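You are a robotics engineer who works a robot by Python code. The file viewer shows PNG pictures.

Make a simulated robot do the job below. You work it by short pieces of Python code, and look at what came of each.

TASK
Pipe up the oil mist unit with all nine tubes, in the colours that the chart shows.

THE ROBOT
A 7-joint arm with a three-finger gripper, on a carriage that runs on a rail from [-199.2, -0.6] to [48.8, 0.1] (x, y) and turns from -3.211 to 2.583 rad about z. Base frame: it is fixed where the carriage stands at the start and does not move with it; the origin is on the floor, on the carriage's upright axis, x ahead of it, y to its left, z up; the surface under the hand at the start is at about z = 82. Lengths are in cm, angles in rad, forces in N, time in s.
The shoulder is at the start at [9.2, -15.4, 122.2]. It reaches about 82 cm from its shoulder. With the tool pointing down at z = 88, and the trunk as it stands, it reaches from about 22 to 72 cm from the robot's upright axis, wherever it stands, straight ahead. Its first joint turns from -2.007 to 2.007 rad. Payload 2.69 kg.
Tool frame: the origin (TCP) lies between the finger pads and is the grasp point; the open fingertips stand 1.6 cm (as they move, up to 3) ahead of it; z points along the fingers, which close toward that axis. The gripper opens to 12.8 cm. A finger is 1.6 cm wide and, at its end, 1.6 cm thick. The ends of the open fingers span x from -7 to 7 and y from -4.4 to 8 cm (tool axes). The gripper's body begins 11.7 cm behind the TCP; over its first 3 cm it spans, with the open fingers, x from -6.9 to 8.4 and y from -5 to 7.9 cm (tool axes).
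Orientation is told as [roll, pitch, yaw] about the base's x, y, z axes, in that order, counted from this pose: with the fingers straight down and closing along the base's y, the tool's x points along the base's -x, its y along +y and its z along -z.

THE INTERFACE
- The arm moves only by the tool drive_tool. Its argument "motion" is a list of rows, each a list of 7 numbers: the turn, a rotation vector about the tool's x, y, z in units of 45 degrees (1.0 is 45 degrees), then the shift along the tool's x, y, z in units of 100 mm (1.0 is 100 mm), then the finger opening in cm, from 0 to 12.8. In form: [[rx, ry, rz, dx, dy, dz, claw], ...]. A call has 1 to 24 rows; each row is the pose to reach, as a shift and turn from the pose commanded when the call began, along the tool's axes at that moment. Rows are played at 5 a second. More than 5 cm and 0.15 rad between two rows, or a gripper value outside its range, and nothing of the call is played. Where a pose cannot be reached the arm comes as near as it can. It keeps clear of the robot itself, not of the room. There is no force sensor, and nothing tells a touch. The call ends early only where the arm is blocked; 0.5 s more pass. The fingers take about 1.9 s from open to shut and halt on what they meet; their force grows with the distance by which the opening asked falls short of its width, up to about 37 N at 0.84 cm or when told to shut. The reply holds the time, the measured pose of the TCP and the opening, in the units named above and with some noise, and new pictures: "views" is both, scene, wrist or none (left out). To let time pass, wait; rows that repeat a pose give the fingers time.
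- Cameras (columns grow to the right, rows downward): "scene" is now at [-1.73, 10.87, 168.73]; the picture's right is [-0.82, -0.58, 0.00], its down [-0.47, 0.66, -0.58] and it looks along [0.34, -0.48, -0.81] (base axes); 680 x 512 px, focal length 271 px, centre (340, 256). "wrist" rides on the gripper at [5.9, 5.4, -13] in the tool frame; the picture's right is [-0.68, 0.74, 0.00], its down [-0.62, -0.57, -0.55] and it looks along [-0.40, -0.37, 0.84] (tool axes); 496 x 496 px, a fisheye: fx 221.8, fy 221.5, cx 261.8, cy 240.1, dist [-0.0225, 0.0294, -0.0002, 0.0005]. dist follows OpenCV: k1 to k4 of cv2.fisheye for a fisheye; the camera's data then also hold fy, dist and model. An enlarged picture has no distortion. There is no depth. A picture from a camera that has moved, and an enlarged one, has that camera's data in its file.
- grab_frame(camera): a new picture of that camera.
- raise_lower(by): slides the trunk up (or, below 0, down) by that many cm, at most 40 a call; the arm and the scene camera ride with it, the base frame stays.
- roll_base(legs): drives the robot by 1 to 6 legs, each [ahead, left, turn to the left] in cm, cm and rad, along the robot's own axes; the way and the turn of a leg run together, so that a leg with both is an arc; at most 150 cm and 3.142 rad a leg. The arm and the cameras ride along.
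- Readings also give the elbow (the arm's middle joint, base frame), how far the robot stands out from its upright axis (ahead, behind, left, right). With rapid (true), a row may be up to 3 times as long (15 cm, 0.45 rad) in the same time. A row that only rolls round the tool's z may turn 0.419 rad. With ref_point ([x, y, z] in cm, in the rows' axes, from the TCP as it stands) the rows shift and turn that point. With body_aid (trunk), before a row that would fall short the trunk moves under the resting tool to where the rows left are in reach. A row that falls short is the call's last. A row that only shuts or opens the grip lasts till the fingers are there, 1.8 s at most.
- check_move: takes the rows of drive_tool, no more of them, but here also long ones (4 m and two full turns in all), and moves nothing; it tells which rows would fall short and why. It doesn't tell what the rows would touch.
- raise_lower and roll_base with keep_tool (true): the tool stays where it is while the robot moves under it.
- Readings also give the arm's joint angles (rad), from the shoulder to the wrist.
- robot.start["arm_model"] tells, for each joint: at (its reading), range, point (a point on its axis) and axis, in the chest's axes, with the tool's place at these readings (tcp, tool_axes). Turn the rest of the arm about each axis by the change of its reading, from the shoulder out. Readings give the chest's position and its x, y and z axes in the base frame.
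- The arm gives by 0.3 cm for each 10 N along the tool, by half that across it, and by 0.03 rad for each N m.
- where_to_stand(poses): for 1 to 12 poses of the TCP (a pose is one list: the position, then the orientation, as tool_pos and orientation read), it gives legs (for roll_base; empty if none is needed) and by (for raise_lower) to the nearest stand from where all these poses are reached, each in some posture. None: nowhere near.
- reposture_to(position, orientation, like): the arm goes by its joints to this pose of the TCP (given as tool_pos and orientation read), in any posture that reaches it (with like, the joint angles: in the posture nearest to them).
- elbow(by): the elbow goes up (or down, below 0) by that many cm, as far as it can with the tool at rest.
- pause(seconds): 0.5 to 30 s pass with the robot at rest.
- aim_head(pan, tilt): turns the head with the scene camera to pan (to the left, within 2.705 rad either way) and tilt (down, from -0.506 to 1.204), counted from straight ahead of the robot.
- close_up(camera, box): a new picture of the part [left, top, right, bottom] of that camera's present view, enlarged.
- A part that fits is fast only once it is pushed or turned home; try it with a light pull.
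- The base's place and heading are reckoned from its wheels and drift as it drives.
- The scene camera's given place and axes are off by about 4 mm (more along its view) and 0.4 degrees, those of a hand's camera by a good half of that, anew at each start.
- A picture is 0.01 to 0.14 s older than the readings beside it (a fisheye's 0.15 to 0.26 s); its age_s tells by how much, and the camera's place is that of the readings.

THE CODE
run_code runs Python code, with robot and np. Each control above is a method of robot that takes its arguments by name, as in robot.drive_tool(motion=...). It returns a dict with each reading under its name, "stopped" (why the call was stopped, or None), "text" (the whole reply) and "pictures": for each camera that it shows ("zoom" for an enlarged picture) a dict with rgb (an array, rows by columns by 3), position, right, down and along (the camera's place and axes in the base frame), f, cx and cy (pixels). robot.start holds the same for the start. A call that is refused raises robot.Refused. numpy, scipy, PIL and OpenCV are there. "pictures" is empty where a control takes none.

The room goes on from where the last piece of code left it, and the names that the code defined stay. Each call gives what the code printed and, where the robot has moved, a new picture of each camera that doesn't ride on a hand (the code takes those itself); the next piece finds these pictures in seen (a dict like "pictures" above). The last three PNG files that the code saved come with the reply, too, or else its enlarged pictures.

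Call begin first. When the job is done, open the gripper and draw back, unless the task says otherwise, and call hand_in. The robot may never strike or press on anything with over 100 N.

Request:
begin()

```text
The code runs in /workdir/runs/start0.
t: 0.0
tool_pos: [24.72, -41.94, 109.17]
orientation: [-0.001, 0.001, 0.001]
opening: 12.79
joint angles: [1.363, -0.319, 0.288, 2.053, -0.246, 0.934, -1.29]
elbow: [14.93, -25.31, 150.88]
trunk travel left (down, up): [-85.9, 13.1]
robot x, y, heading: [-0.12, 0.01, -0.001]
stands out: [69.8, 220.2, 23.2, 47.3]
chest position: [0.08, -0.04, 124.18]
chest axes: [[1.0, 0.0, 0.0], [0.0, 1.0, 0.0], [0.0, 0.0, 1.0]]
head pan, tilt: [-0.953, 0.946]
at 0 s; pictures: scene
```

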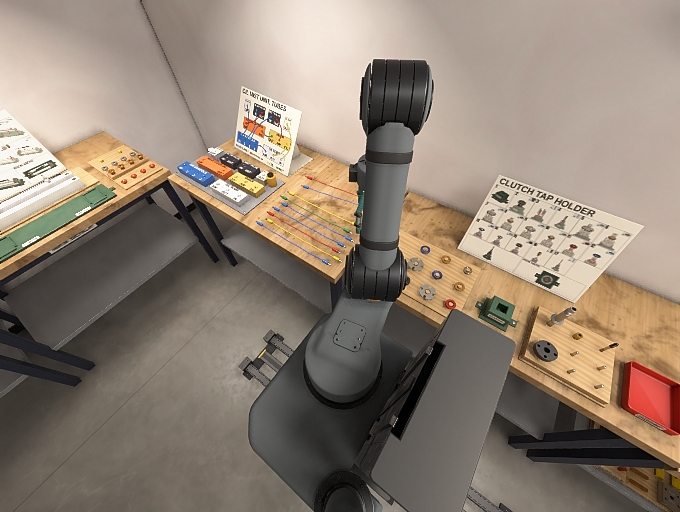

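```python
from PIL import Image
print(robot.start.keys())
print(robot.start['arm_model'])
r=robot.close_up(camera='scene', box=[225,80,315,180])
Image.fromarray(r['pictures']['zoom']['rgb']).save('a.png')
r=robot.close_up(camera='scene', box=[170,135,290,225])
Image.fromarray(r['pictures']['zoom']['rgb']).save('b.png')
r=robot.grab_frame(camera='wrist')
print(r['text'])
Image.fromarray(r['pictures']['wrist']['rgb']).save('c.png')
print({k:v for k,v in r['pictures']['wrist'].items() if k!='rgb'})
```

```text
dict_keys(['stopped', 'text', 't', 'tool_pos', 'orientation', 'opening', 'joint angles', 'elbow', 'trunk travel left (down, up)', 'robot x, y, heading', 'stands out', 'chest position', 'chest axes', 'head pan, tilt', 'pictures', 'arm_model'])
{'at': [1.36363, -0.32009, 0.28815, 2.05338, -0.24679, 0.93288, -1.28997], 'range': [[-1.95477, 1.95477], [-2.35619, 2.35619], [-0.31416, 2.70526], [0.03491, 2.56563], [-2.86234, 2.86234], [-2.86234, 2.86234], [-3.00197, 3.00197]], 'point': [[6.0, 0.0, -10.0], [9.23, -15.36, -2.0], [9.23, -15.36, 0.0], [15.03, -25.33, 26.54], [18.96, -32.06, 23.86], [24.68, -41.89, 12.82], [24.68, -41.89, 5.82]], 'axis': [[0.0, 0.0, -1.0], [0.0, 0.0, -1.0], [0.8641, 0.5033, 0.0], [0.8641, 0.5033, 0.0], [0.3611, -0.62, -0.6966], [0.832, 0.2399, -0.5002], [0.0, -0.0001, -1.0]], 'slides': [False, False, False, False, False, False, False], 'tcp': [24.68, -41.89, -15.18], 'tool_axes': [[-1.0, 0.0001, 0.0], [0.0001, 1.0, -0.0001], [0.0, -0.0001, -1.0]]}
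taken
{'position': array([ 18.77, -36.48, 122.13]), 'right': array([6.766e-01, 7.363e-01, 3.000e-04]), 'down': array([ 0.6158, -0.5662,  0.548 ]), 'along': array([ 0.4036, -0.3705, -0.8365]), 'f': 221.8, 'cx': 261.8, 'cy': 240.1, 'fy': 221.5, 'dist': array([-0.0225,  0.0294, -0.0002,  0.0005]), 'model': 'fisheye', 'age_s': 0.203}
at 0 s; pictures: a.png, b.png, c.png
```

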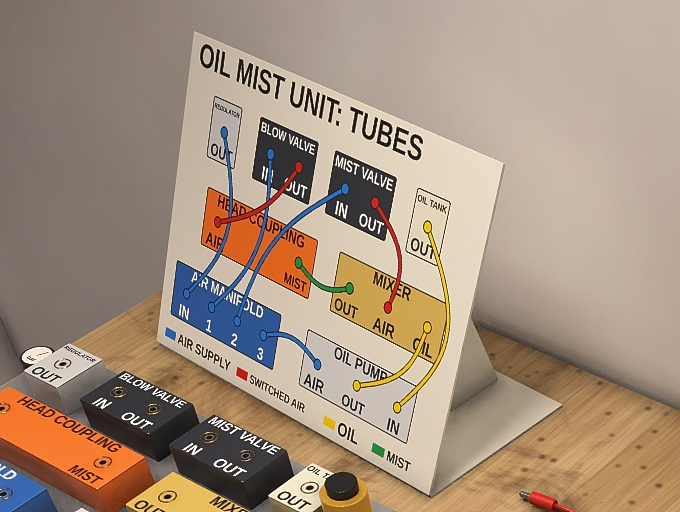

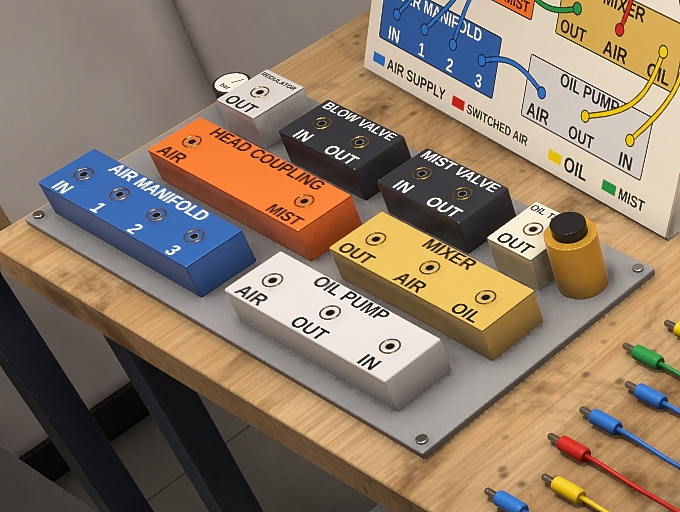

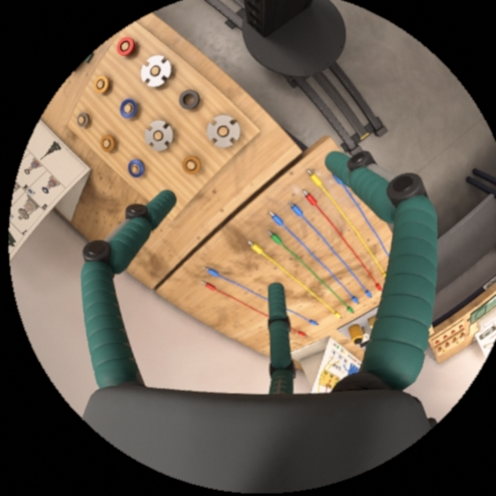

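```python
r=robot.close_up(camera='scene', box=[245,165,365,275])
Image.fromarray(r['pictures']['zoom']['rgb']).save('a.png')
print({k:v for k,v in r['pictures']['zoom'].items() if k!='rgb'})
r=robot.close_up(camera='wrist', box=[190,150,410,370])
Image.fromarray(r['pictures']['zoom']['rgb']).save('b.png')
print({k:v for k,v in r['pictures']['zoom'].items() if k!='rgb'})
r=robot.close_up(camera='scene', box=[235,95,305,175])
Image.fromarray(r['pictures']['zoom']['rgb']).save('c.png')
print({k:v for k,v in r['pictures']['zoom'].items() if k!='rgb'})
```

```text
{'position': array([ -1.73,  10.87, 168.73]), 'right': array([-0.8154, -0.5789,  0.    ]), 'down': array([-0.4697,  0.6616, -0.5846]), 'along': array([ 0.3384, -0.4767, -0.8113]), 'f': 1260.7, 'cx': 502.9, 'cy': 423.6, 'age_s': 0.048}
{'position': array([ 18.77, -36.48, 122.13]), 'right': array([6.766e-01, 7.363e-01, 3.000e-04]), 'down': array([ 0.6158, -0.5662,  0.548 ]), 'along': array([ 0.4036, -0.3705, -0.8365]), 'f': 372.6, 'cx': 147.2, 'cy': 193.2, 'age_s': 0.203}
{'position': array([ -1.73,  10.87, 168.73]), 'right': array([-0.8154, -0.5789,  0.    ]), 'down': array([-0.4697,  0.6616, -0.5846]), 'along': array([ 0.3384, -0.4767, -0.8113]), 'f': 1733.5, 'cx': 788.0, 'cy': 1030.4, 'age_s': 0.048}
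at 0 s; pictures: a.png, b.png, c.png
```

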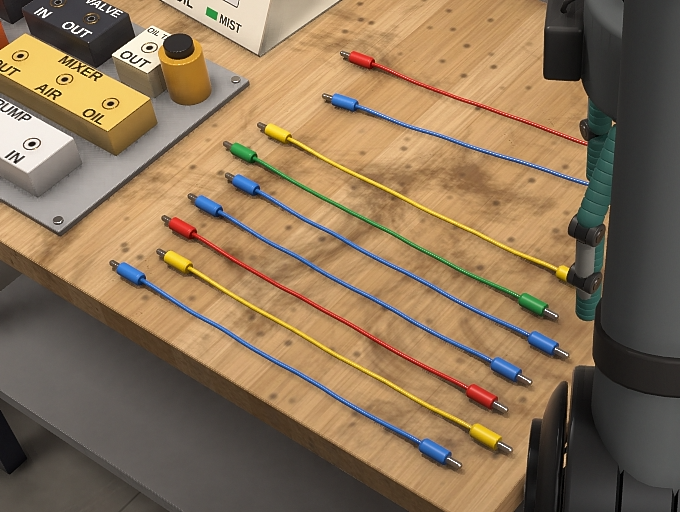

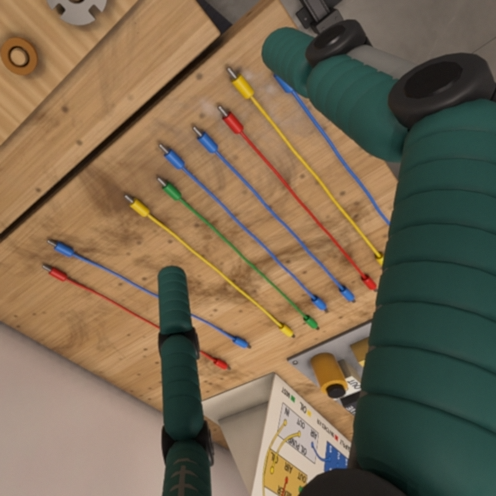

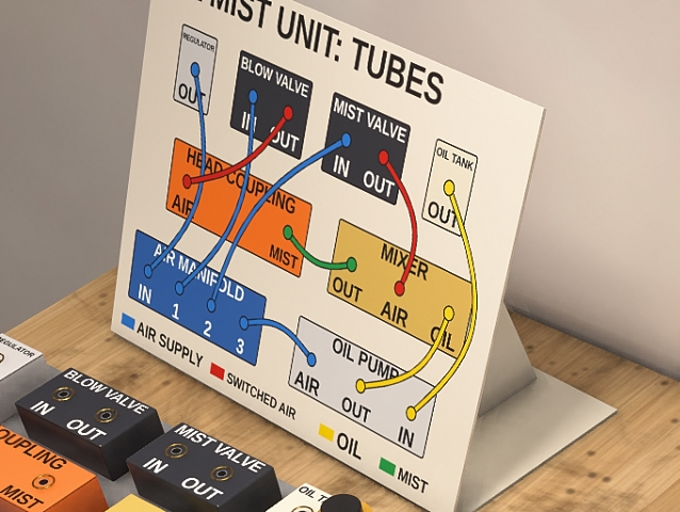

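```python
import cv2, json, time
from scipy.spatial.transform import Rotation as Rot
from PIL import Image, ImageDraw
np.set_printoptions(precision=3, suppress=True, linewidth=150)
R0=np.diag([-1.,1,-1])
def o2R(o): return Rot.from_euler('xyz',o).as_matrix()@R0
def R2o(R): return Rot.from_matrix(R@R0).as_euler('xyz')
def unit(v):
    v=np.array(v,float); return v/np.linalg.norm(v)
def ray(c,u,v):
    if c.get('model')=='fisheye':
        x=(u-c['cx'])/c['f']; y=(v-c['cy'])/c['fy']; td=np.hypot(x,y); k=c['dist']; t=td
        for i in range(20):
            t=td/(1+k[0]*t**2+k[1]*t**4+k[2]*t**6+k[3]*t**8)
        s=np.sin(t)/max(td,1e-9); d=np.array([x*s,y*s,np.cos(t)])
    else:
        d=np.array([(u-c['cx'])/c['f'],(v-c['cy'])/c['f'],1])
    return unit(d[0]*np.array(c['right'])+d[1]*np.array(c['down'])+d[2]*np.array(c['along']))
def proj(c,P):
    P=np.atleast_2d(np.array(P,float))-c['position']
    x=P@c['right'];y=P@c['down'];z=P@c['along']
    if c.get('model')=='fisheye':
        r=np.hypot(x,y);t=np.arctan2(r,z);k=c['dist'];td=t*(1+k[0]*t**2+k[1]*t**4+k[2]*t**6+k[3]*t**8)
        o=np.c_[c['cx']+c['f']*td*x/np.maximum(r,1e-9),c['cy']+c['fy']*td*y/np.maximum(r,1e-9)]
    else: o=np.c_[c['cx']+c['f']*x/z,c['cy']+c['f']*y/z]
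    return o.squeeze()
def onz(c,u,v,z):
    d=ray(c,u,v);p=np.array(c['position']);return p+d*(z-p[2])/d[2]
def tri(obs):
    A=np.zeros((3,3));b=np.zeros(3)
    for c,u,v in obs:
        d=ray(c,u,v);M=np.eye(3)-np.outer(d,d);A+=M;b+=M@c['position']
    P=np.linalg.solve(A,b)
    return P,[float(np.linalg.norm(np.cross(ray(c,u,v),P-c['position']))) for c,u,v in obs]
def save(c,n='a.png'):
    Image.fromarray(c['rgb'] if isinstance(c,dict) else c).save(n)
def zoom(cam,box): return robot.close_up(camera=cam,box=[float(b) for b in box])['pictures']['zoom']
def grab(cam): return robot.grab_frame(camera=cam)['pictures'][cam]
zu=zoom('scene',[170,135,290,225]); zt=zoom('scene',[245,165,365,275])
for n,(u,v) in dict(c1=(425,457),c2=(655,268),c3=(25,215)).items(): print(n,onz(zu,u,v,82.3))
for n,(u,v) in dict(mIN=(83,173),m3=(194,236),pAIR=(272,280),pIN=(390,346),reg=(259,92),tank=(533,229)).items(): print(n,onz(zu,u,v,85.5))
for uv in [(110,263),(128,272),(435,452),(461,466),(157,252),(512,451),(162,218),(508,411),(341,54),(322,97),(258,125),(518,497)]: print(uv,onz(zt,*uv,82.5))
r=robot.drive_tool(motion=[[0,0,0,0,0,0,1.2]],views='both')
print(r['text'])
save(r['pictures']['wrist'],'a.png')
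```

```text
c1 [ 81.222 -33.632  82.3  ]
c2 [ 81.85  -60.853  82.3  ]
c3 [132.541 -33.755  82.3  ]
mIN [128.501 -38.625  85.5  ]
m3 [113.433 -38.682  85.5  ]
pAIR [103.531 -38.743  85.5  ]
pIN [ 89.525 -38.874  85.5  ]
reg [125.592 -55.654  85.5  ]
tank [ 90.662 -55.992  85.5  ]
(110, 263) [ 74.614 -33.667  82.5  ]
(128, 272) [ 72.439 -33.828  82.5  ]
(435, 452) [ 37.149 -34.168  82.5  ]
(461, 466) [ 34.559 -34.292  82.5  ]
(157, 252) [ 72.047 -37.201  82.5  ]
(512, 451) [ 31.998 -37.948  82.5  ]
(162, 218) [ 74.808 -40.685  82.5  ]
(508, 411) [ 34.648 -41.123  82.5  ]
(341, 54) [ 76.537 -69.486  82.5  ]
(322, 97) [ 73.684 -62.968  82.5  ]
(258, 125) [ 76.197 -55.894  82.5  ]
(518, 497) [ 29.003 -34.535  82.5  ]
t: 1.8
tool_pos: [24.71, -41.96, 109.17]
orientation: [-0.001, 0.001, 0.001]
opening: 1.23
joint angles: [1.363, -0.319, 0.288, 2.053, -0.248, 0.932, -1.29]
elbow: [14.93, -25.31, 150.88]
joints allow a turn about the tool's z of: [4.712, -1.745]
trunk travel left (down, up): [-85.9, 13.1]
robot x, y, heading: [-0.12, 0.01, -0.001]
stands out: [69.8, 220.2, 23.2, 47.3]
chest position: [0.08, -0.04, 124.18]
chest axes: [[1.0, 0.0, 0.0], [0.0, 1.0, 0.0], [0.0, 0.0, 1.0]]
head pan, tilt: [-0.953, 0.946]
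at 2 s; pictures: scene, a.png
```

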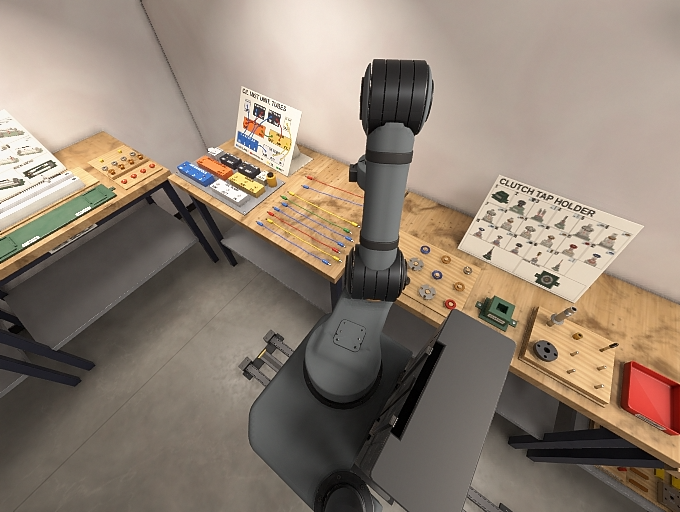

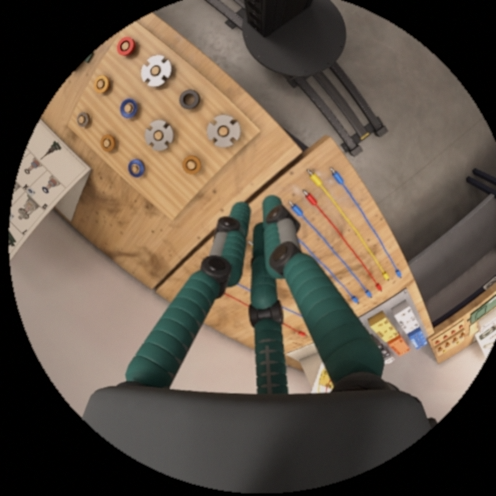

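```python
zw={'position': np.array([ 18.77, -36.48, 122.13]), 'right': np.array([6.766e-01, 7.363e-01, 3.000e-04]), 'down': np.array([ 0.6158, -0.5662,  0.548 ]), 'along': np.array([ 0.4036, -0.3705, -0.8365]), 'f': 372.6, 'cx': 147.2, 'cy': 193.2}
for a,b in [((512,451),(229,67)),((508,411),(219,107)),((532,381),(195,127)),((568,356),(161,144)),((557,317),(158,179)),((358,59),(218,363)),((344,101),(240,342))]:
    print(tri([(zt,*a),(zw,*b)]))
z=zoom('wrist',[200,170,320,290]); save(z,'a.png')
robot.drive_tool(motion=[[0,0,0,0,0,0,0]])
z=zoom('wrist',[200,170,320,290]); save(z,'b.png')
r=robot.grab_frame(camera='wrist'); print(r['text'])
r=robot.pause(seconds=0.5); print(r['text'])
```

```text
(array([ 31.513, -37.125,  83.966]), [0.08219190383143882, 0.08219190383145494])
(array([ 34.227, -40.364,  83.796]), [0.11583799689146346, 0.11583799689146836])
(array([ 33.93 , -43.495,  84.774]), [0.07438345379069276, 0.07438345379068628])
(array([ 32.981, -47.527,  84.725]), [0.07943508286504966, 0.07943508286505839])
(array([ 36.344, -50.917,  84.316]), [0.05124263209459328, 0.05124263209459091])
(array([ 75.223, -70.529,  81.541]), [0.1928413118822538, 0.19284131188224934])
(array([ 70.453, -62.718,  83.364]), [0.2682468373571281, 0.2682468373571438])
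taken
t: 2.9
tool_pos: [24.71, -41.96, 109.17]
orientation: [-0.001, 0.001, 0.001]
opening: 0.23
joint angles: [1.363, -0.319, 0.288, 2.053, -0.248, 0.932, -1.29]
elbow: [14.93, -25.31, 150.88]
trunk travel left (down, up): [-85.9, 13.1]
robot x, y, heading: [-0.12, 0.01, -0.001]
stands out: [69.8, 220.2, 23.2, 47.3]
chest position: [0.08, -0.04, 124.18]
chest axes: [[1.0, 0.0, 0.0], [0.0, 1.0, 0.0], [0.0, 0.0, 1.0]]
head pan, tilt: [-0.953, 0.946]
at 3 s; pictures: scene, a.png, b.png
```

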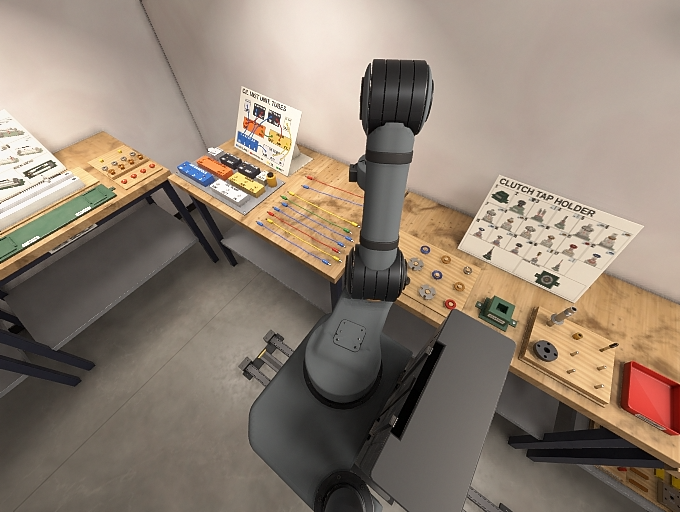

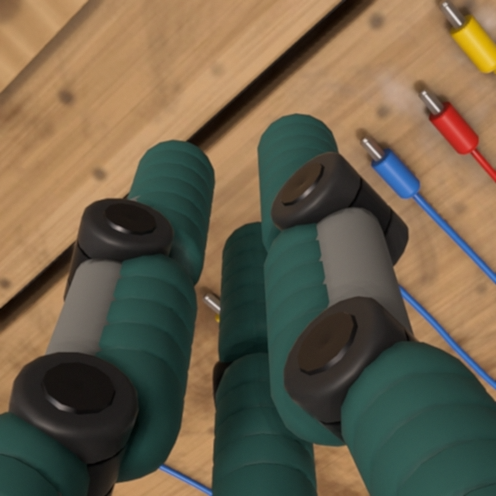

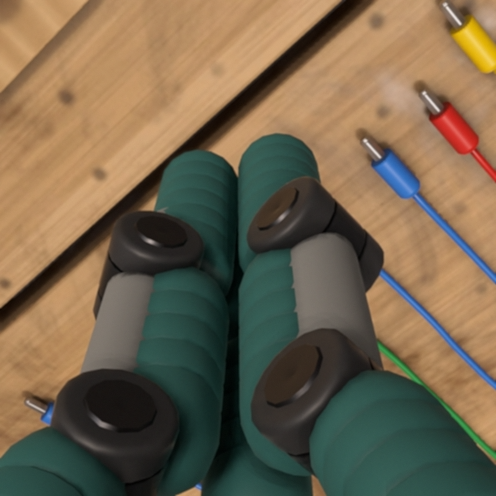

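```python
robot.drive_tool(motion=[[0,0,0,0,0,0,4]])
r=robot.roll_base(legs=[[45,0,0]]); print(r['text'])
r=robot.aim_head(pan=-0.85,tilt=0.9); print(r['text'])
sc=r['pictures']['scene']; print({k:v for k,v in sc.items() if k!='rgb'})
w=grab('wrist'); save(w,'a.png')
```

```text
t: 6.8
tool_pos: [68.88, -41.62, 109.08]
orientation: [-0.001, 0.001, 0.003]
opening: 3.97
joint angles: [1.363, -0.319, 0.288, 2.053, -0.248, 0.934, -1.29]
elbow: [59.49, -25.15, 150.95]
trunk travel left (down, up): [-85.9, 13.1]
robot x, y, heading: [44.51, 0.07, 0.0]
stands out: [31.5, 264.6, 23.2, 47.3]
chest position: [44.27, 0.23, 124.15]
chest axes: [[1.0, 0.0015, 0.0012], [-0.0015, 1.0, 0.0], [-0.0012, 0.0, 1.0]]
head pan, tilt: [-0.953, 0.946]
t: 7.9
tool_pos: [69.18, -41.77, 108.95]
orientation: [-0.001, 0.001, 0.003]
opening: 3.97
joint angles: [1.363, -0.319, 0.288, 2.053, -0.248, 0.932, -1.29]
elbow: [59.46, -25.03, 150.7]
trunk travel left (down, up): [-85.9, 13.1]
robot x, y, heading: [44.33, -0.15, 0.003]
stands out: [31.6, 264.6, 23.4, 47.3]
chest position: [44.38, 0.23, 124.24]
chest axes: [[1.0, 0.0015, 0.0], [-0.0015, 1.0, 0.0], [0.0, 0.0, 1.0]]
head pan, tilt: [-0.85, 0.901]
{'position': array([ 43.45,  11.27, 169.07]), 'right': array([-0.75 , -0.662,  0.   ]), 'down': array([-0.518,  0.588, -0.621]), 'along': array([ 0.411, -0.466, -0.784]), 'f': 270.9, 'cx': 340.0, 'cy': 256.0, 'age_s': 0.039}
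at 8 s; pictures: scene, a.png
```

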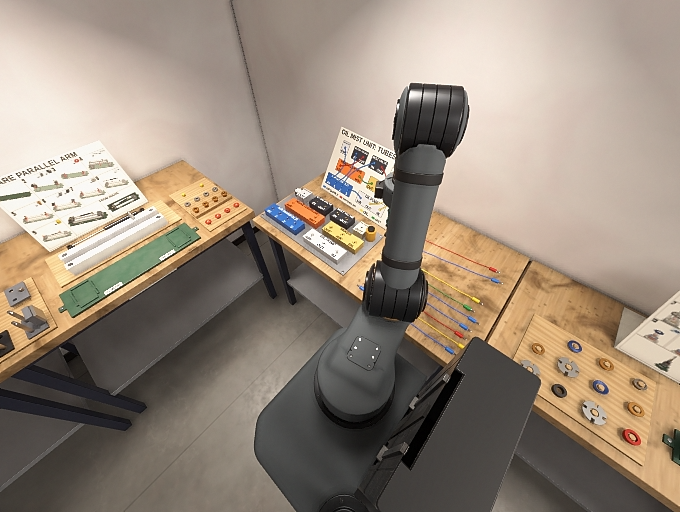

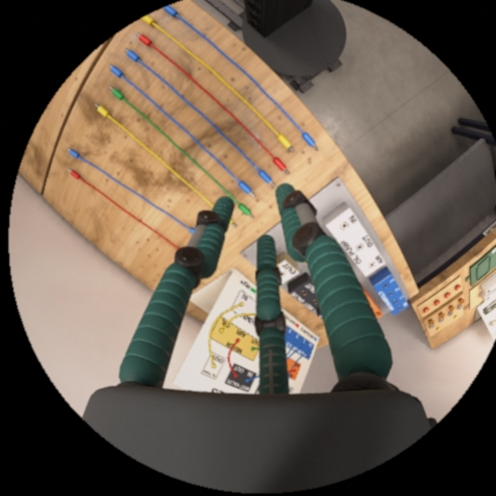

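```python
for i in range(4):
    r=robot.pause(seconds=0.5); print(r['tool_pos'],r['orientation'],r['robot x, y, heading'],r['chest position'],r['joint angles'])
zu2=zoom('scene',[258,180,388,278]); save(zu2,'a.png'); print({k:v for k,v in zu2.items() if k!='rgb'})
save(zu,'b.png')
zw2=zoom('wrist',[225,115,335,225]); save(zw2,'c.png')
```

```text
[69.18, -41.77, 108.95] [-0.001, 0.001, 0.003] [44.33, -0.15, 0.003] [44.38, 0.23, 124.24] [1.363, -0.319, 0.288, 2.053, -0.248, 0.932, -1.29]
[69.18, -41.77, 108.95] [-0.001, 0.001, 0.003] [44.33, -0.15, 0.003] [44.38, 0.23, 124.24] [1.363, -0.319, 0.288, 2.053, -0.248, 0.932, -1.29]
[69.18, -41.77, 108.95] [-0.001, 0.001, 0.003] [44.33, -0.15, 0.003] [44.38, 0.23, 124.24] [1.363, -0.319, 0.288, 2.053, -0.248, 0.932, -1.29]
[69.18, -41.77, 108.95] [-0.001, 0.001, 0.003] [44.33, -0.15, 0.003] [44.38, 0.23, 124.24] [1.363, -0.319, 0.288, 2.053, -0.248, 0.932, -1.29]
{'position': array([ 43.44,  11.27, 169.07]), 'right': array([-0.75 , -0.662,  0.   ]), 'down': array([-0.518,  0.588, -0.621]), 'along': array([ 0.411, -0.466, -0.783]), 'f': 1415.1, 'cx': 428.8, 'cy': 397.1, 'age_s': 0.051}
at 10 s; pictures: scene, a.png, b.png, c.png
```

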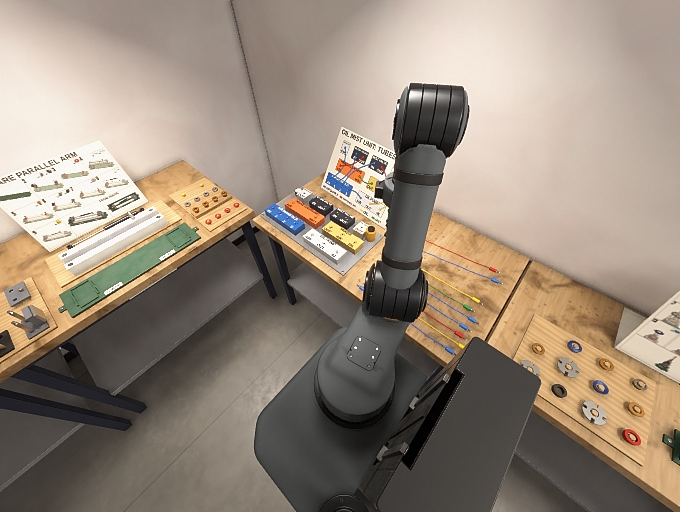

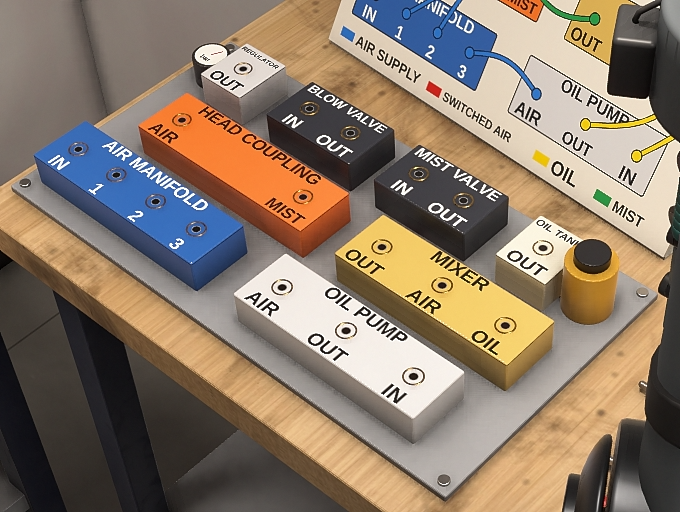

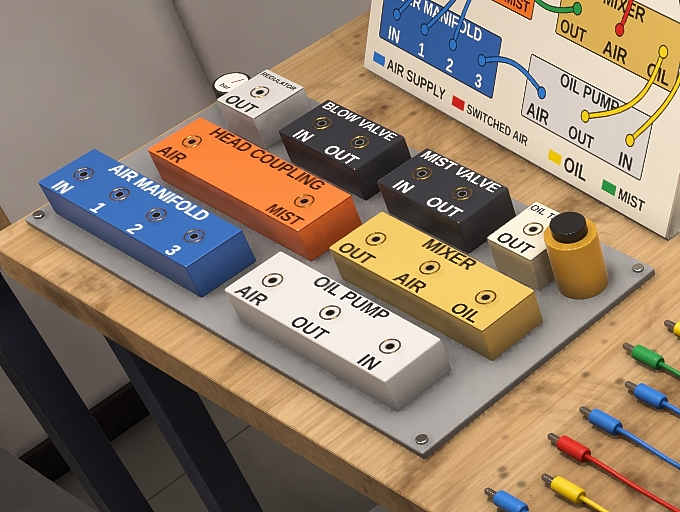

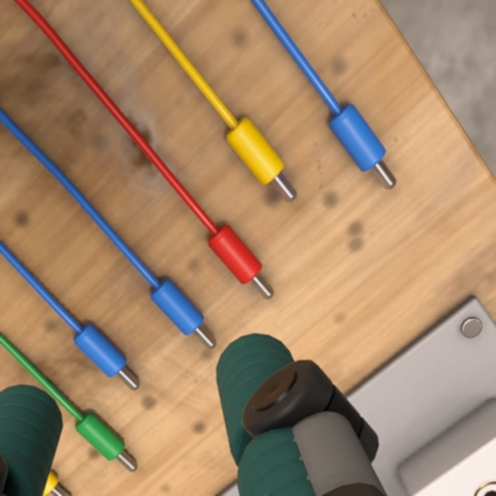

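```python
px1=dict(mIN=(83,173.5),m1=(118.5,194),m2=(155.5,214.5),m3=(194,236),pAIR=(272.5,280),pOUT=(330,312.5),pIN=(390,346),hAIR=(191.5,141.5),hMIST=(304,201),xOUT=(375.5,239),xAIR=(429.5,267),xOIL=(486,297),reg=(259,92),bIN=(321,122.5),bOUT=(359,141.5),vIN=(422,173),vOUT=(463,193.5),tank=(533,229))
px2=dict(mIN=(78,149),m1=(116,174.5),m2=(155.5,201),m3=(197,229),pAIR=(281.5,287),pOUT=(345.5,330),pIN=(413.5,376),hAIR=(181.5,120),hMIST=(303,196.5),xOUT=(381.5,246.5),xAIR=(442,285),xOIL=(505.5,325.5),reg=(243,69),bIN=(309.5,108),bOUT=(350,132.5),vIN=(418.5,173.5),vOUT=(463.5,200.5),tank=(542.5,247.5))
P0={}
for k in px1:
    P0[k],e=tri([(zu,*px1[k]),(zu2,*px2[k])]); print(k,P0[k],round(e[0],2))
print(tri([(zu,421,439),(zu2,443,480)]), tri([(zu,637,268),(zu2,642,293)]),tri([(zu,38,215),(zu2,25,183)]))
print({k:v for k,v in zw2.items() if k!='rgb'})
for a in [((110,263),(391,185)),((157,252),(292,197)),((162,218),(269,296)),((189,196),(212,345))]:
    print(tri([(zt,*a[0]),(zw2,*a[1])]))
for uv in [(391,185),(374,163),(342,110),(292,197),(271,177),(238,124)]: print(onz(zw2,*uv,82.7))
print(onz(zw2,470,327,82.6))
```

```text
mIN [128.663 -38.778  85.427] 0.13
m1 [123.611 -38.767  85.482] 0.16
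m2 [118.555 -38.794  85.539] 0.16
m3 [113.415 -38.807  85.596] 0.16
pAIR [103.585 -38.915  85.496] 0.13
pOUT [ 96.537 -38.938  85.552] 0.14
pIN [ 89.36  -38.899  85.723] 0.14
hAIR [124.685 -47.342  85.446] 0.15
hMIST [109.519 -47.377  85.614] 0.16
xOUT [100.504 -47.403  85.659] 0.16
xAIR [ 93.859 -47.358  85.83 ] 0.13
xOIL [ 87.312 -47.406  85.82 ] 0.13
reg [125.457 -55.708  85.691] 0.16
bIN [116.946 -55.764  85.791] 0.16
bOUT [112.039 -55.855  85.714] 0.15
vIN [104.019 -55.937  85.695] 0.14
vOUT [ 98.978 -55.996  85.671] 0.13
tank [ 90.447 -55.956  85.792] 0.16
(array([ 82.831, -34.864,  82.467]), [0.125722717377938, 0.1257227173779556]) (array([ 82.716, -59.727,  82.804]), [0.1452059386928019, 0.14520593869280526]) (array([132.244, -34.787,  81.958]), [0.16028293254018272, 0.1602829325401818])
{'position': array([ 63.36, -36.31, 122.19]), 'right': array([ 0.676,  0.737, -0.003]), 'down': array([ 0.618, -0.564,  0.548]), 'along': array([ 0.402, -0.372, -0.837]), 'f': 830.5, 'cx': 164.8, 'cy': 552.8, 'age_s': 0.173}
(array([ 74.713, -33.549,  82.553]), [0.16137934619720593, 0.16137934619720407])
(array([ 72.174, -37.089,  82.499]), [0.16593638144922482, 0.1659363814492175])
(array([ 74.932, -40.583,  82.489]), [0.15587928734785703, 0.15587928734786488])
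(array([ 74.886, -44.179,  82.525]), [0.20456281451305086, 0.20456281451301556])
[ 74.792 -33.446  82.7  ]
[ 73.551 -33.489  82.7  ]
[ 70.947 -33.31   82.7  ]
[ 72.241 -36.961  82.7  ]
[ 70.97  -37.138  82.7  ]
[ 68.396 -36.875  82.7  ]
[ 82.723 -34.223  82.6  ]
at 10 s; pictures: none, as the robot has not moved
```

```python
AM=robot.start['arm_model']
AT=np.array(AM['at']);RNG=np.array(AM['range']);PT=np.array(AM['point']);AX=np.array([unit(a) for a in AM['axis']])
def fk_chest(q,allp=False):
    R=np.eye(3);t=np.zeros(3);pts=[]
    for i in range(7):
        Ri=Rot.from_rotvec(AX[i]*(q[i]-AT[i])).as_matrix()
        pts.append(R@PT[i]+t)
        t=t+R@(PT[i]-Ri@PT[i]);R=R@Ri
    p=R@np.array(AM['tcp'])+t;Rt=R@np.array(AM['tool_axes']).T
    return (p,Rt,np.array(pts)) if allp else (p,Rt)
for q4 in [0.035,0.1,0.2,0.3,0.4,0.5,0.7,1.0,1.5,2.0,2.56]:
    q=AT.copy();q[3]=q4;p,R,pts=fk_chest(q,True);print(q4,np.linalg.norm(pts[5]-pts[2]))
print(fk_chest(np.zeros(7),True))
FZ={}
for op in [1.0,2.0,3.0,5.0]:
    r=robot.drive_tool(motion=[[0,0,0,0,0,0,op]]); r=robot.pause(seconds=0.5)
    FZ[op]=(zoom('wrist',[200,165,320,285]),r)
    print(op,r['opening'],r['tool_pos'],FZ[op][0]['position'],FZ[op][0]['f'],FZ[op][0]['cx'],FZ[op][0]['cy'])
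save(np.vstack([np.hstack([FZ[1.0][0]['rgb'],FZ[2.0][0]['rgb']]),np.hstack([FZ[3.0][0]['rgb'],FZ[5.0][0]['rgb']])]),'a.png')
```

```text
0.035 52.146936585998716
0.1 52.318691270623816
0.2 52.476128351625285
0.3 52.50377702633402
0.4 52.40156601345468
0.5 52.1697588470567
0.7 51.32008109608593
1.0 49.099341959738375
1.5 43.018939565636536
2.0 34.32886634967917
2.56 22.26234017854262
(array([21.704,  0.003, 80.032]), array([[ 1., -0., -0.],
       [ 0.,  1.,  0.],
       [ 0., -0.,  1.]]), array([[  6.   ,   0.   , -10.   ],
       [ 21.696,   0.002,  -2.   ],
       [ 21.696,   0.002,   0.   ],
       [ 25.213,  -0.004,  28.724],
       [ 21.706,   0.004,  36.182],
       [ 21.704,  -0.001,  52.032],
       [ 21.704,  -0.   ,  59.032]]))
1.0 0.99 [69.18, -41.77, 108.95] [ 63.36 -36.31 122.19] 855.3 255.7 313.2
2.0 1.99 [69.18, -41.77, 108.95] [ 63.36 -36.31 122.19] 855.3 255.7 313.2
3.0 2.99 [69.17, -41.77, 108.95] [ 63.36 -36.31 122.19] 855.3 255.7 313.2
5.0 5.01 [69.18, -41.77, 108.95] [ 63.36 -36.31 122.19] 855.3 255.7 313.2
at 15 s; pictures: scene, a.png
```

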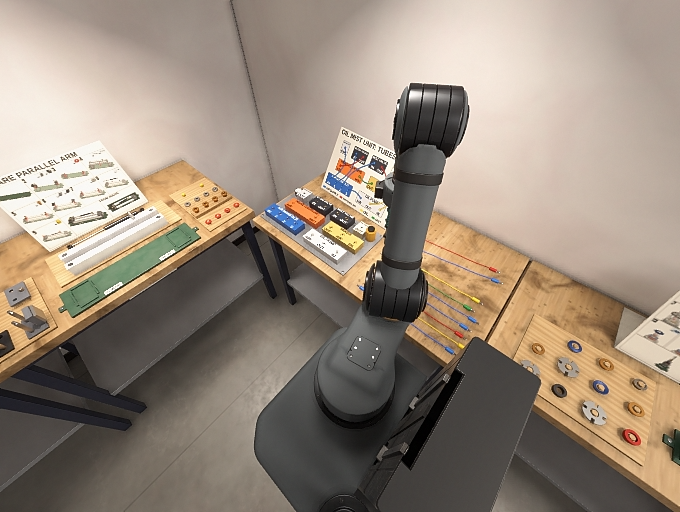

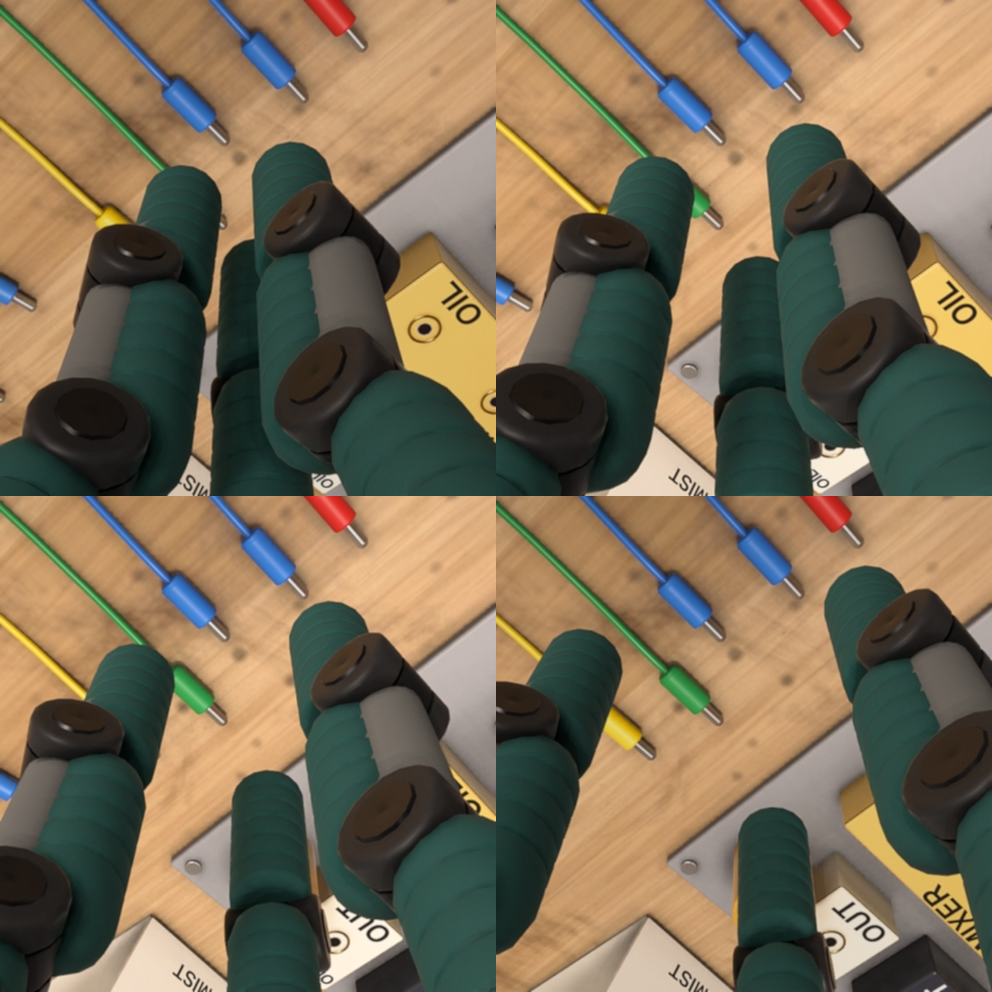

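```python
s=robot.start
w0=dict(position=np.array([18.77,-36.48,122.13]),right=np.array([6.766e-01,7.363e-01,3e-4]),down=np.array([0.6158,-0.5662,0.548]),along=np.array([0.4036,-0.3705,-0.8365]))
Rs=o2R(s['orientation']);ps=np.array(s['tool_pos'])
print(Rs.T@(w0['position']-ps),Rs.T@w0['right'],Rs.T@w0['down'],Rs.T@w0['along'])
c,r=FZ[5.0];Rs=o2R(r['orientation']);ps=np.array(r['tool_pos'])
print(Rs.T@(c['position']-ps),Rs.T@c['right'],Rs.T@c['down'],Rs.T@c['along'])
def totool(c,r):
    Rs=o2R(r['orientation']);ps=np.array(r['tool_pos']);d=dict(c)
    d['position']=Rs.T@(c['position']-ps)
    for k in ['right','down','along']: d[k]=Rs.T@c[k]
    return d
FD=np.array([[0,1,0],[0.866,-0.5,0],[-0.866,-0.5,0]])
def circ(c,P,rad,n=60):
    d=P-c['position'];D=np.linalg.norm(d);d/=D;a=unit(np.cross(d,[0.3,0.5,0.8]));b=np.cross(d,a)
    t=np.linspace(0,2*np.pi,n);return proj(c,P+rad*(np.outer(np.cos(t),a)+np.outer(np.sin(t),b)))
ims=[]
for op in [1.0,2.0,3.0,5.0]:
    c,r=FZ[op];ct=totool(c,r);im=c['rgb'].copy()
    for f in FD:
        for z,col in [(1.0,(255,0,0)),(2.0,(255,255,0))]:
            P=f*(op/2+0.8)+[0,0,z]
            cv2.polylines(im,[np.int32(circ(ct,P,0.8)*16)],False,col,1,cv2.LINE_AA,4)
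    ims.append(im)
save(np.vstack([np.hstack(ims[:2]),np.hstack(ims[2:])]),'a.png')
```

```text
[  5.957   5.453 -12.96 ] [-0.677  0.736 -0.002] [-0.615 -0.567 -0.548] [-0.404 -0.37   0.836]
[  5.817   5.464 -13.24 ] [-0.678  0.735  0.002] [-0.616 -0.566 -0.548] [-0.402 -0.373  0.836]
at 15 s; pictures: a.png
```

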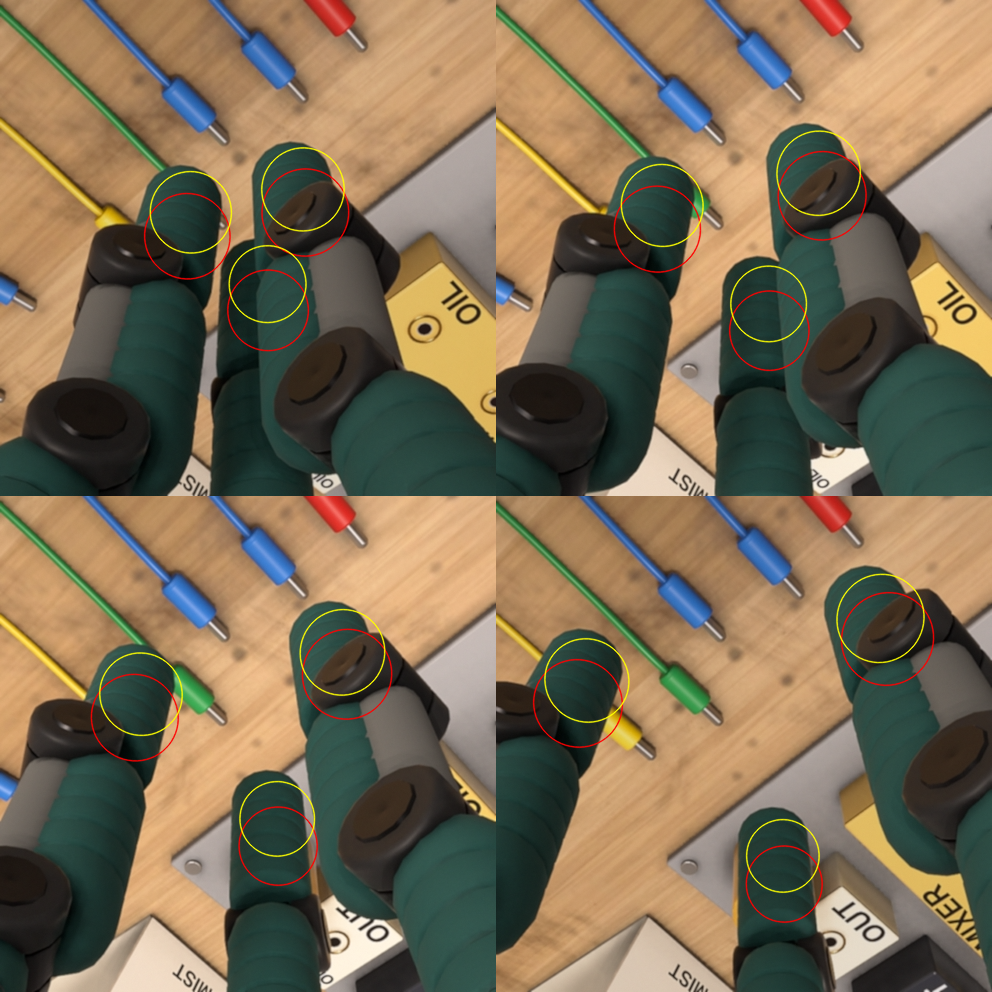

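```python
S=dict(p=None,R=None,op=5.0,last=None)
LOG=[]
def sync(r):
    S['p']=np.array(r['tool_pos'],float);S['R']=o2R(r['orientation']);S['last']=r
def mkrows(wps,p0,Rr0,step=4.0,astep=0.12):
    rows=[];pa,Ra=p0,Rr0
    for (p,R,op) in wps:
        p=np.array(p,float);rv=Rot.from_matrix(Ra.T@R).as_rotvec()
        n=max(1,int(np.ceil(max(np.linalg.norm(p-pa)/step,np.linalg.norm(rv)/astep)-1e-6)))
        for i in range(1,n+1):
            rows.append((pa+(p-pa)*i/n,Ra@Rot.from_rotvec(rv*i/n).as_matrix(),op))
        pa,Ra=p,R
    return rows
def relrows(rows,p0,Rr0):
    return [list(map(float,np.r_[Rot.from_matrix(Rr0.T@R).as_rotvec()/(np.pi/4),Rr0.T@(p-p0)/10,op])) for p,R,op in rows]
def play(rows,verbose=True,**kw):
    i=0
    while i<len(rows):
        n=min(24,len(rows)-i)
        while n>1 and max(np.linalg.norm(Rot.from_matrix(S['R'].T@R).as_rotvec()) for _,R,_ in rows[i:i+n])>2.9: n-=1
        ch=rows[i:i+n];i+=n
        r=robot.drive_tool(motion=relrows(ch,S['p'],S['R']),**kw)
        S['p'],S['R'],S['op']=ch[-1];S['last']=r
        e=np.array(r['tool_pos'])-S['p'];ea=np.linalg.norm(Rot.from_matrix(S['R'].T@o2R(r['orientation'])).as_rotvec())
        if r['stopped'] or np.linalg.norm(e)>1.0 or ea>0.05:
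            print('!!! STOP',r['stopped'],e,ea);print(r['text']);sync(r);raise RuntimeError('move stopped')
    if verbose: print('at',np.array(r['tool_pos']),'err',e,round(ea,3),'open',r['opening'],'q',np.array(r['joint angles']))
    return r
def goto(p=None,R=None,op=None,step=4.0,astep=0.12,**kw):
    p=S['p'] if p is None else np.array(p,float);R=S['R'] if R is None else R;op=S['op'] if op is None else op
    return play(mkrows([(p,R,op)],S['p'],S['R'],step,astep),**kw)
def check(wps):
    rows=[(np.array(p,float),R,S['op']) for p,R in wps]
    r=robot.check_move(motion=relrows(rows,S['p'],S['R']));return r['text']
r=robot.roll_base(legs=[[4.0,0,0],[0,0,-0.55]]); r=robot.aim_head(pan=-0.25,tilt=0.85); r=robot.pause(seconds=1.5); print(r['text']); sync(r)
```

```text
t: 19.9
tool_pos: [47.57, -48.5, 109.0]
orientation: [-0.002, 0.0, -0.549]
opening: 5.01
joint angles: [1.363, -0.319, 0.288, 2.053, -0.248, 0.932, -1.29]
elbow: [47.89, -29.29, 151.08]
trunk travel left (down, up): [-85.9, 13.1]
robot x, y, heading: [48.3, 0.01, -0.551]
stands out: [31.6, 235.0, 22.9, 151.1]
chest position: [48.31, 0.08, 124.28]
chest axes: [[0.853, -0.5219, 0.0], [0.5219, 0.853, 0.0], [0.0, 0.0, 1.0]]
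head pan, tilt: [-0.251, 0.85]
at 20 s; pictures: scene
```

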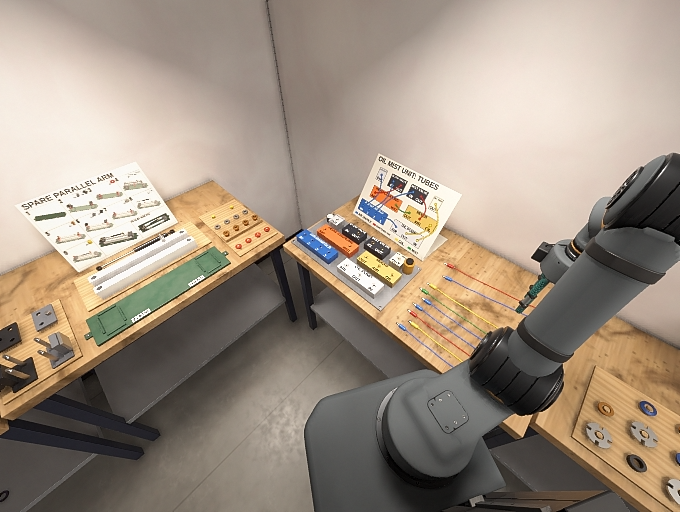

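```python
def Rt(az,tilt,roll=0):
    az,t,roll=np.radians([az,tilt,roll])
    z=np.array([np.sin(t)*np.cos(az),np.sin(t)*np.sin(az),-np.cos(t)]);y=np.array([np.cos(t)*np.cos(az),np.cos(t)*np.sin(az),np.sin(t)])
    return np.c_[np.cross(y,z),y,z]@Rot.from_rotvec([0,0,roll]).as_matrix()
print(check([([70,-45,108],Rt(70,0)),([92,-40,104],Rt(90,0))]))
goto([70,-45,108],Rt(70,0),op=12.5)
r=goto([92,-40,104],Rt(90,0))
VIEWS=[]
def view(box=None,wait=0.6):
    r=robot.pause(seconds=wait) if wait else S['last'];S['last']=r
    c=grab('wrist') if box is None else zoom('wrist',box)
    c['r']=r;c['cmd']=(S['p'].copy(),S['R'].copy());VIEWS.append(c);return c
w=view();save(w,'a.png');print(w['r']['text'])
```

```text
every row is in reach
at [ 69.85 -45.03 108.37] err [-0.15 -0.03  0.37] 0.006 open 12.44 q [ 0.951 -0.456  0.297  2.077 -0.234  0.892 -0.927]
at [ 91.96 -39.91 104.4 ] err [-0.04  0.09  0.4 ] 0.001 open 12.44 q [ 0.579 -0.508  0.618  1.7   -0.253  0.962 -0.876]
t: 25.1
tool_pos: [91.91, -39.93, 104.42]
orientation: [0.001, 0.0, -0.003]
opening: 12.44
joint angles: [0.579, -0.508, 0.618, 1.7, -0.253, 0.962, -0.876]
elbow: [76.03, -28.62, 145.69]
trunk travel left (down, up): [-85.9, 13.1]
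robot x, y, heading: [48.3, 0.01, -0.551]
stands out: [66.7, 235.0, 22.9, 151.1]
chest position: [48.32, 0.08, 124.26]
chest axes: [[0.853, -0.5219, 0.0], [0.5219, 0.853, 0.0], [0.0, 0.0, 1.0]]
head pan, tilt: [-0.251, 0.85]
at 25 s; pictures: scene, a.png
```

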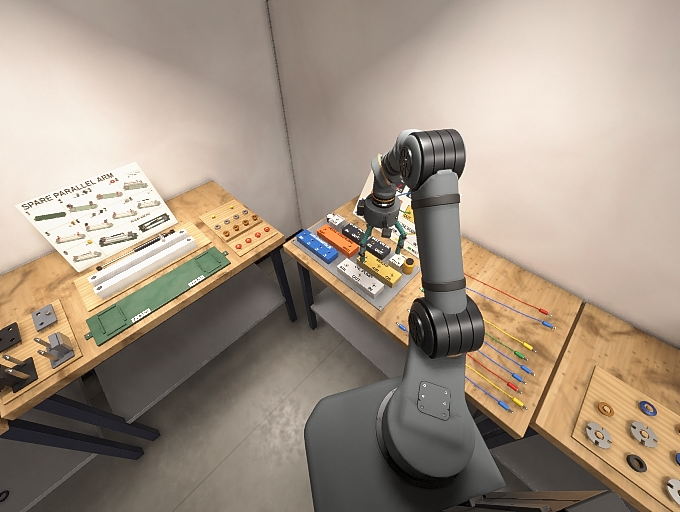

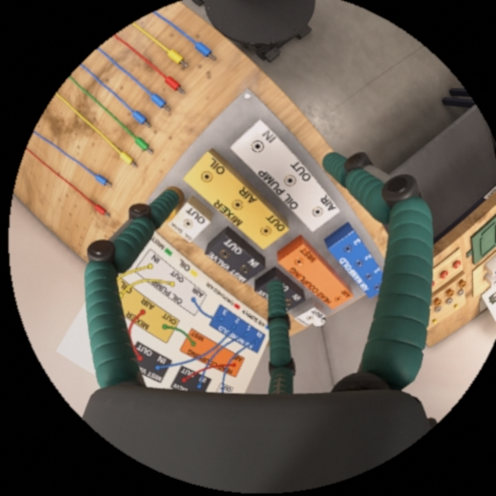

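```python
def zoomat(P,half=42,c0=None,cam='wrist'):
    c0=grab(cam) if c0 is None else c0
    u,v=proj(c0,P);H,W=c0['rgb'].shape[:2]
    hv=half*H/W
    u=min(max(u,half),W-half);v=min(max(v,hv),H-hv)
    c=zoom(cam,[u-half,v-hv,u+half,v+hv]);c['r']=S['last'];c['cmd']=(S['p'].copy(),S['R'].copy());return c
def rect(c,x0,x1,y0,y1,z,s=20):
    # top view, robot side (+y) at the bottom, +x to the left
    xs=np.arange(x1,x0,-1/s);ys=np.arange(y0,y1,1/s);X,Y=np.meshgrid(xs,ys)
    P=np.c_[X.ravel(),Y.ravel(),np.full(X.size,z)];uv=proj(c,P).astype(np.float32)
    return cv2.remap(c['rgb'],uv[:,0].reshape(X.shape),uv[:,1].reshape(X.shape),cv2.INTER_CUBIC)
a=zoomat(P0['pIN'],20,w);b=zoomat(P0['vIN'],25,w);c=zoomat([72,-40.5,82.7],25,w);d=zoomat(P0['m3'],30,w)
save(np.vstack([np.hstack([a['rgb'],b['rgb']]),np.hstack([c['rgb'],d['rgb']])]),'a.png')
print(a['f'],b['f'])
```

```text
1850.3 1850.3
at 25 s; pictures: a.png
```

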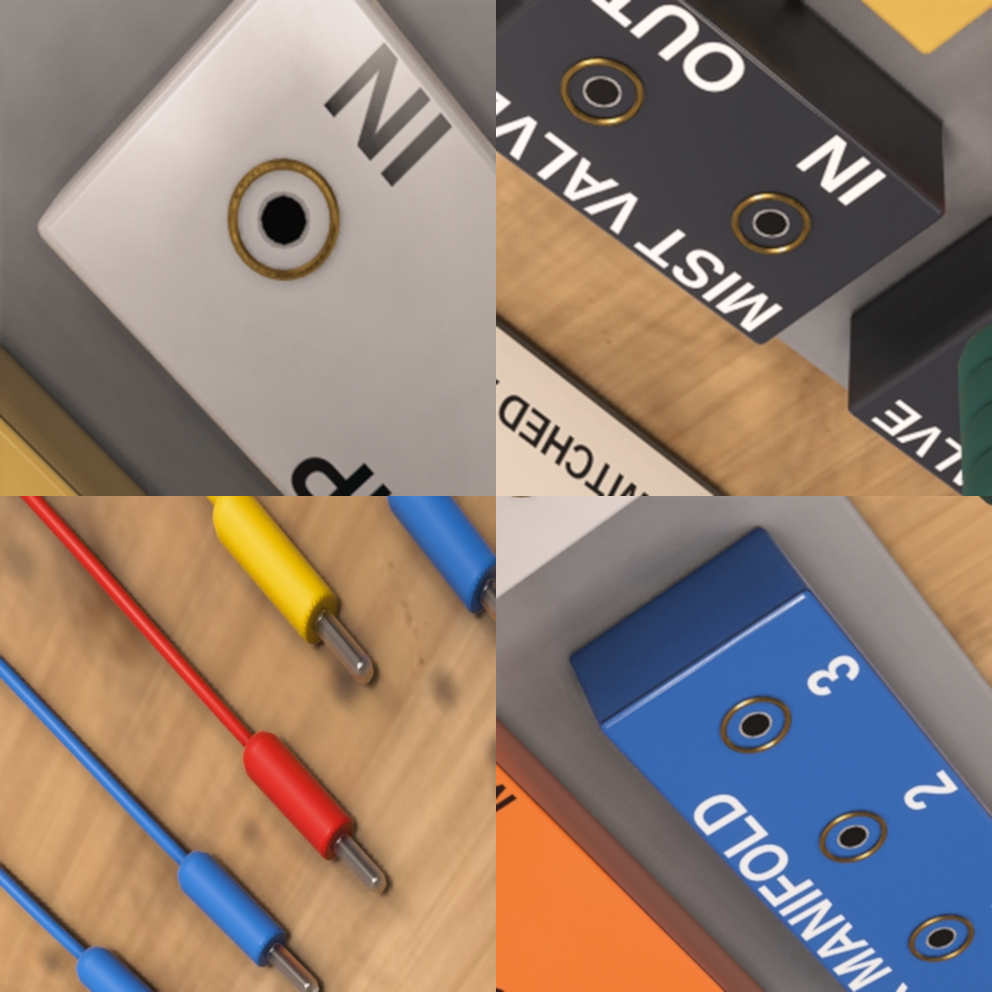

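```python
from scipy.optimize import least_squares, minimize
from scipy.ndimage import map_coordinates, gaussian_filter
def findport(c,P,search=1.3,s=30):
    h=search+1.1
    H,W=c['rgb'].shape[:2]
    uv=proj(c,P)
    if not(12<uv[0]<W-12 and 12<uv[1]<H-12): return None
    im=rect(c,P[0]-h,P[0]+h,P[1]-h,P[1]+h,P[2],s).astype(np.float32)
    g=np.log(im.mean(2)+8)
    n=int(0.55*s);yy,xx=np.mgrid[-n:n+1,-n:n+1]/s;rr=np.hypot(xx,yy)
    k=(rr<0.27)/np.sum(rr<0.27)*-1.0+((rr>0.33)&(rr<0.44))/np.sum((rr>0.33)&(rr<0.44))
    resp=cv2.filter2D(g,-1,k.astype(np.float32))
    # brass ring
    yl=(im[...,0]-im[...,2])/(im.sum(2)+30)
    n=int(1.05*s);yy,xx=np.mgrid[-n:n+1,-n:n+1]/s;rr=np.hypot(xx,yy)
    m=int(1.1*s);resp[:m]=-9;resp[-m:]=-9;resp[:,:m]=-9;resp[:,-m:]=-9
    th=np.linspace(0,2*np.pi,48,endpoint=False);rs=np.linspace(0.05,0.62,16)
    def pol(p): return map_coordinates(g,[p[1]+np.outer(rs,np.sin(th))*s,p[0]+np.outer(rs,np.cos(th))*s],order=1)
    best=None
    for it in range(4):
        j,i=np.unravel_index(np.argmax(resp),resp.shape)
        if resp[j,i]<0.15: break
        o=minimize(lambda p:pol(p).var(1).mean(),[i,j],method='Nelder-Mead',options=dict(xatol=0.02,fatol=1e-7,initial_simplex=np.array([[i,j],[i+1,j],[i,j+1.]])))
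        Pm=pol(o.x);q=Pm.var(1).mean()/max(Pm.var(),1e-6)
        if Pm[:4].mean()<Pm[7:11].mean()-0.15 and (best is None or q<best[0]): best=(q,o.x)
        cv2.circle(resp,(int(i),int(j)),int(0.4*s),-9,-1)
    if best is None or best[0]>0.22: return None
    q,p=best;X=np.array([P[0]+h-p[0]/s,P[1]-h+p[1]/s,P[2]])
    return X,proj(c,X),q
OBS=[]
PORT={k:np.array([v[0],v[1],85.6]) for k,v in P0.items()}
def survey(keys=None,half=45,store=True,search=1.3):
    w=view();vid=len(VIEWS)-1;done={};keys=list(PORT) if keys is None else keys
    uvs={k:proj(w,PORT[k]) for k in keys}
    todo=[k for k in keys if np.hypot(*(uvs[k]-[258,245]))<215 and uvs[k][1]<385]
    while todo:
        k=todo[0];near=[j for j in todo if np.abs(uvs[j]-uvs[k]).max()<half]
        c=zoomat(np.mean([PORT[j] for j in near],0),half,w)
        for j in near:
            f=findport(c,PORT[j],search);todo.remove(j)
            if f is not None:
                done[j]=f[0]
                d=np.array([(f[1][0]-c['cx'])/c['f'],(f[1][1]-c['cy'])/c['f'],1])
                if store: OBS.append((vid,j,unit(d)))
    return w,done
w,d=survey()
for k in d: print(k,d[k],d[k]-PORT[k])
```

```text
mIN [128.646 -37.946  85.6  ] [-0.017  0.832  0.   ]
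m1 [123.615 -37.97   85.6  ] [0.004 0.798 0.   ]
m2 [118.579 -37.994  85.6  ] [0.024 0.8   0.   ]
m3 [113.539 -38.019  85.6  ] [0.124 0.788 0.   ]
hAIR [124.659 -46.552  85.6  ] [-0.026  0.79   0.   ]
pAIR [103.444 -38.072  85.6  ] [-0.141  0.843  0.   ]
pOUT [ 96.376 -38.106  85.6  ] [-0.161  0.832  0.   ]
pIN [ 89.304 -38.137  85.6  ] [-0.056  0.762  0.   ]
hMIST [109.544 -46.634  85.6  ] [0.025 0.743 0.   ]
bIN [117.132 -55.174  85.6  ] [0.186 0.59  0.   ]
xAIR [ 93.88  -46.722  85.6  ] [0.021 0.636 0.   ]
xOIL [ 87.305 -46.758  85.6  ] [-0.007  0.648  0.   ]
reg [125.678 -55.117  85.6  ] [0.221 0.591 0.   ]
vIN [104.025 -55.259  85.6  ] [0.006 0.678 0.   ]
vOUT [ 98.976 -55.292  85.6  ] [-0.002  0.704  0.   ]
tank [ 90.385 -55.349  85.6  ] [-0.062  0.607  0.   ]
at 26 s; pictures: scene, 064_zoom.png, 065_zoom.png, 066_zoom.png
```

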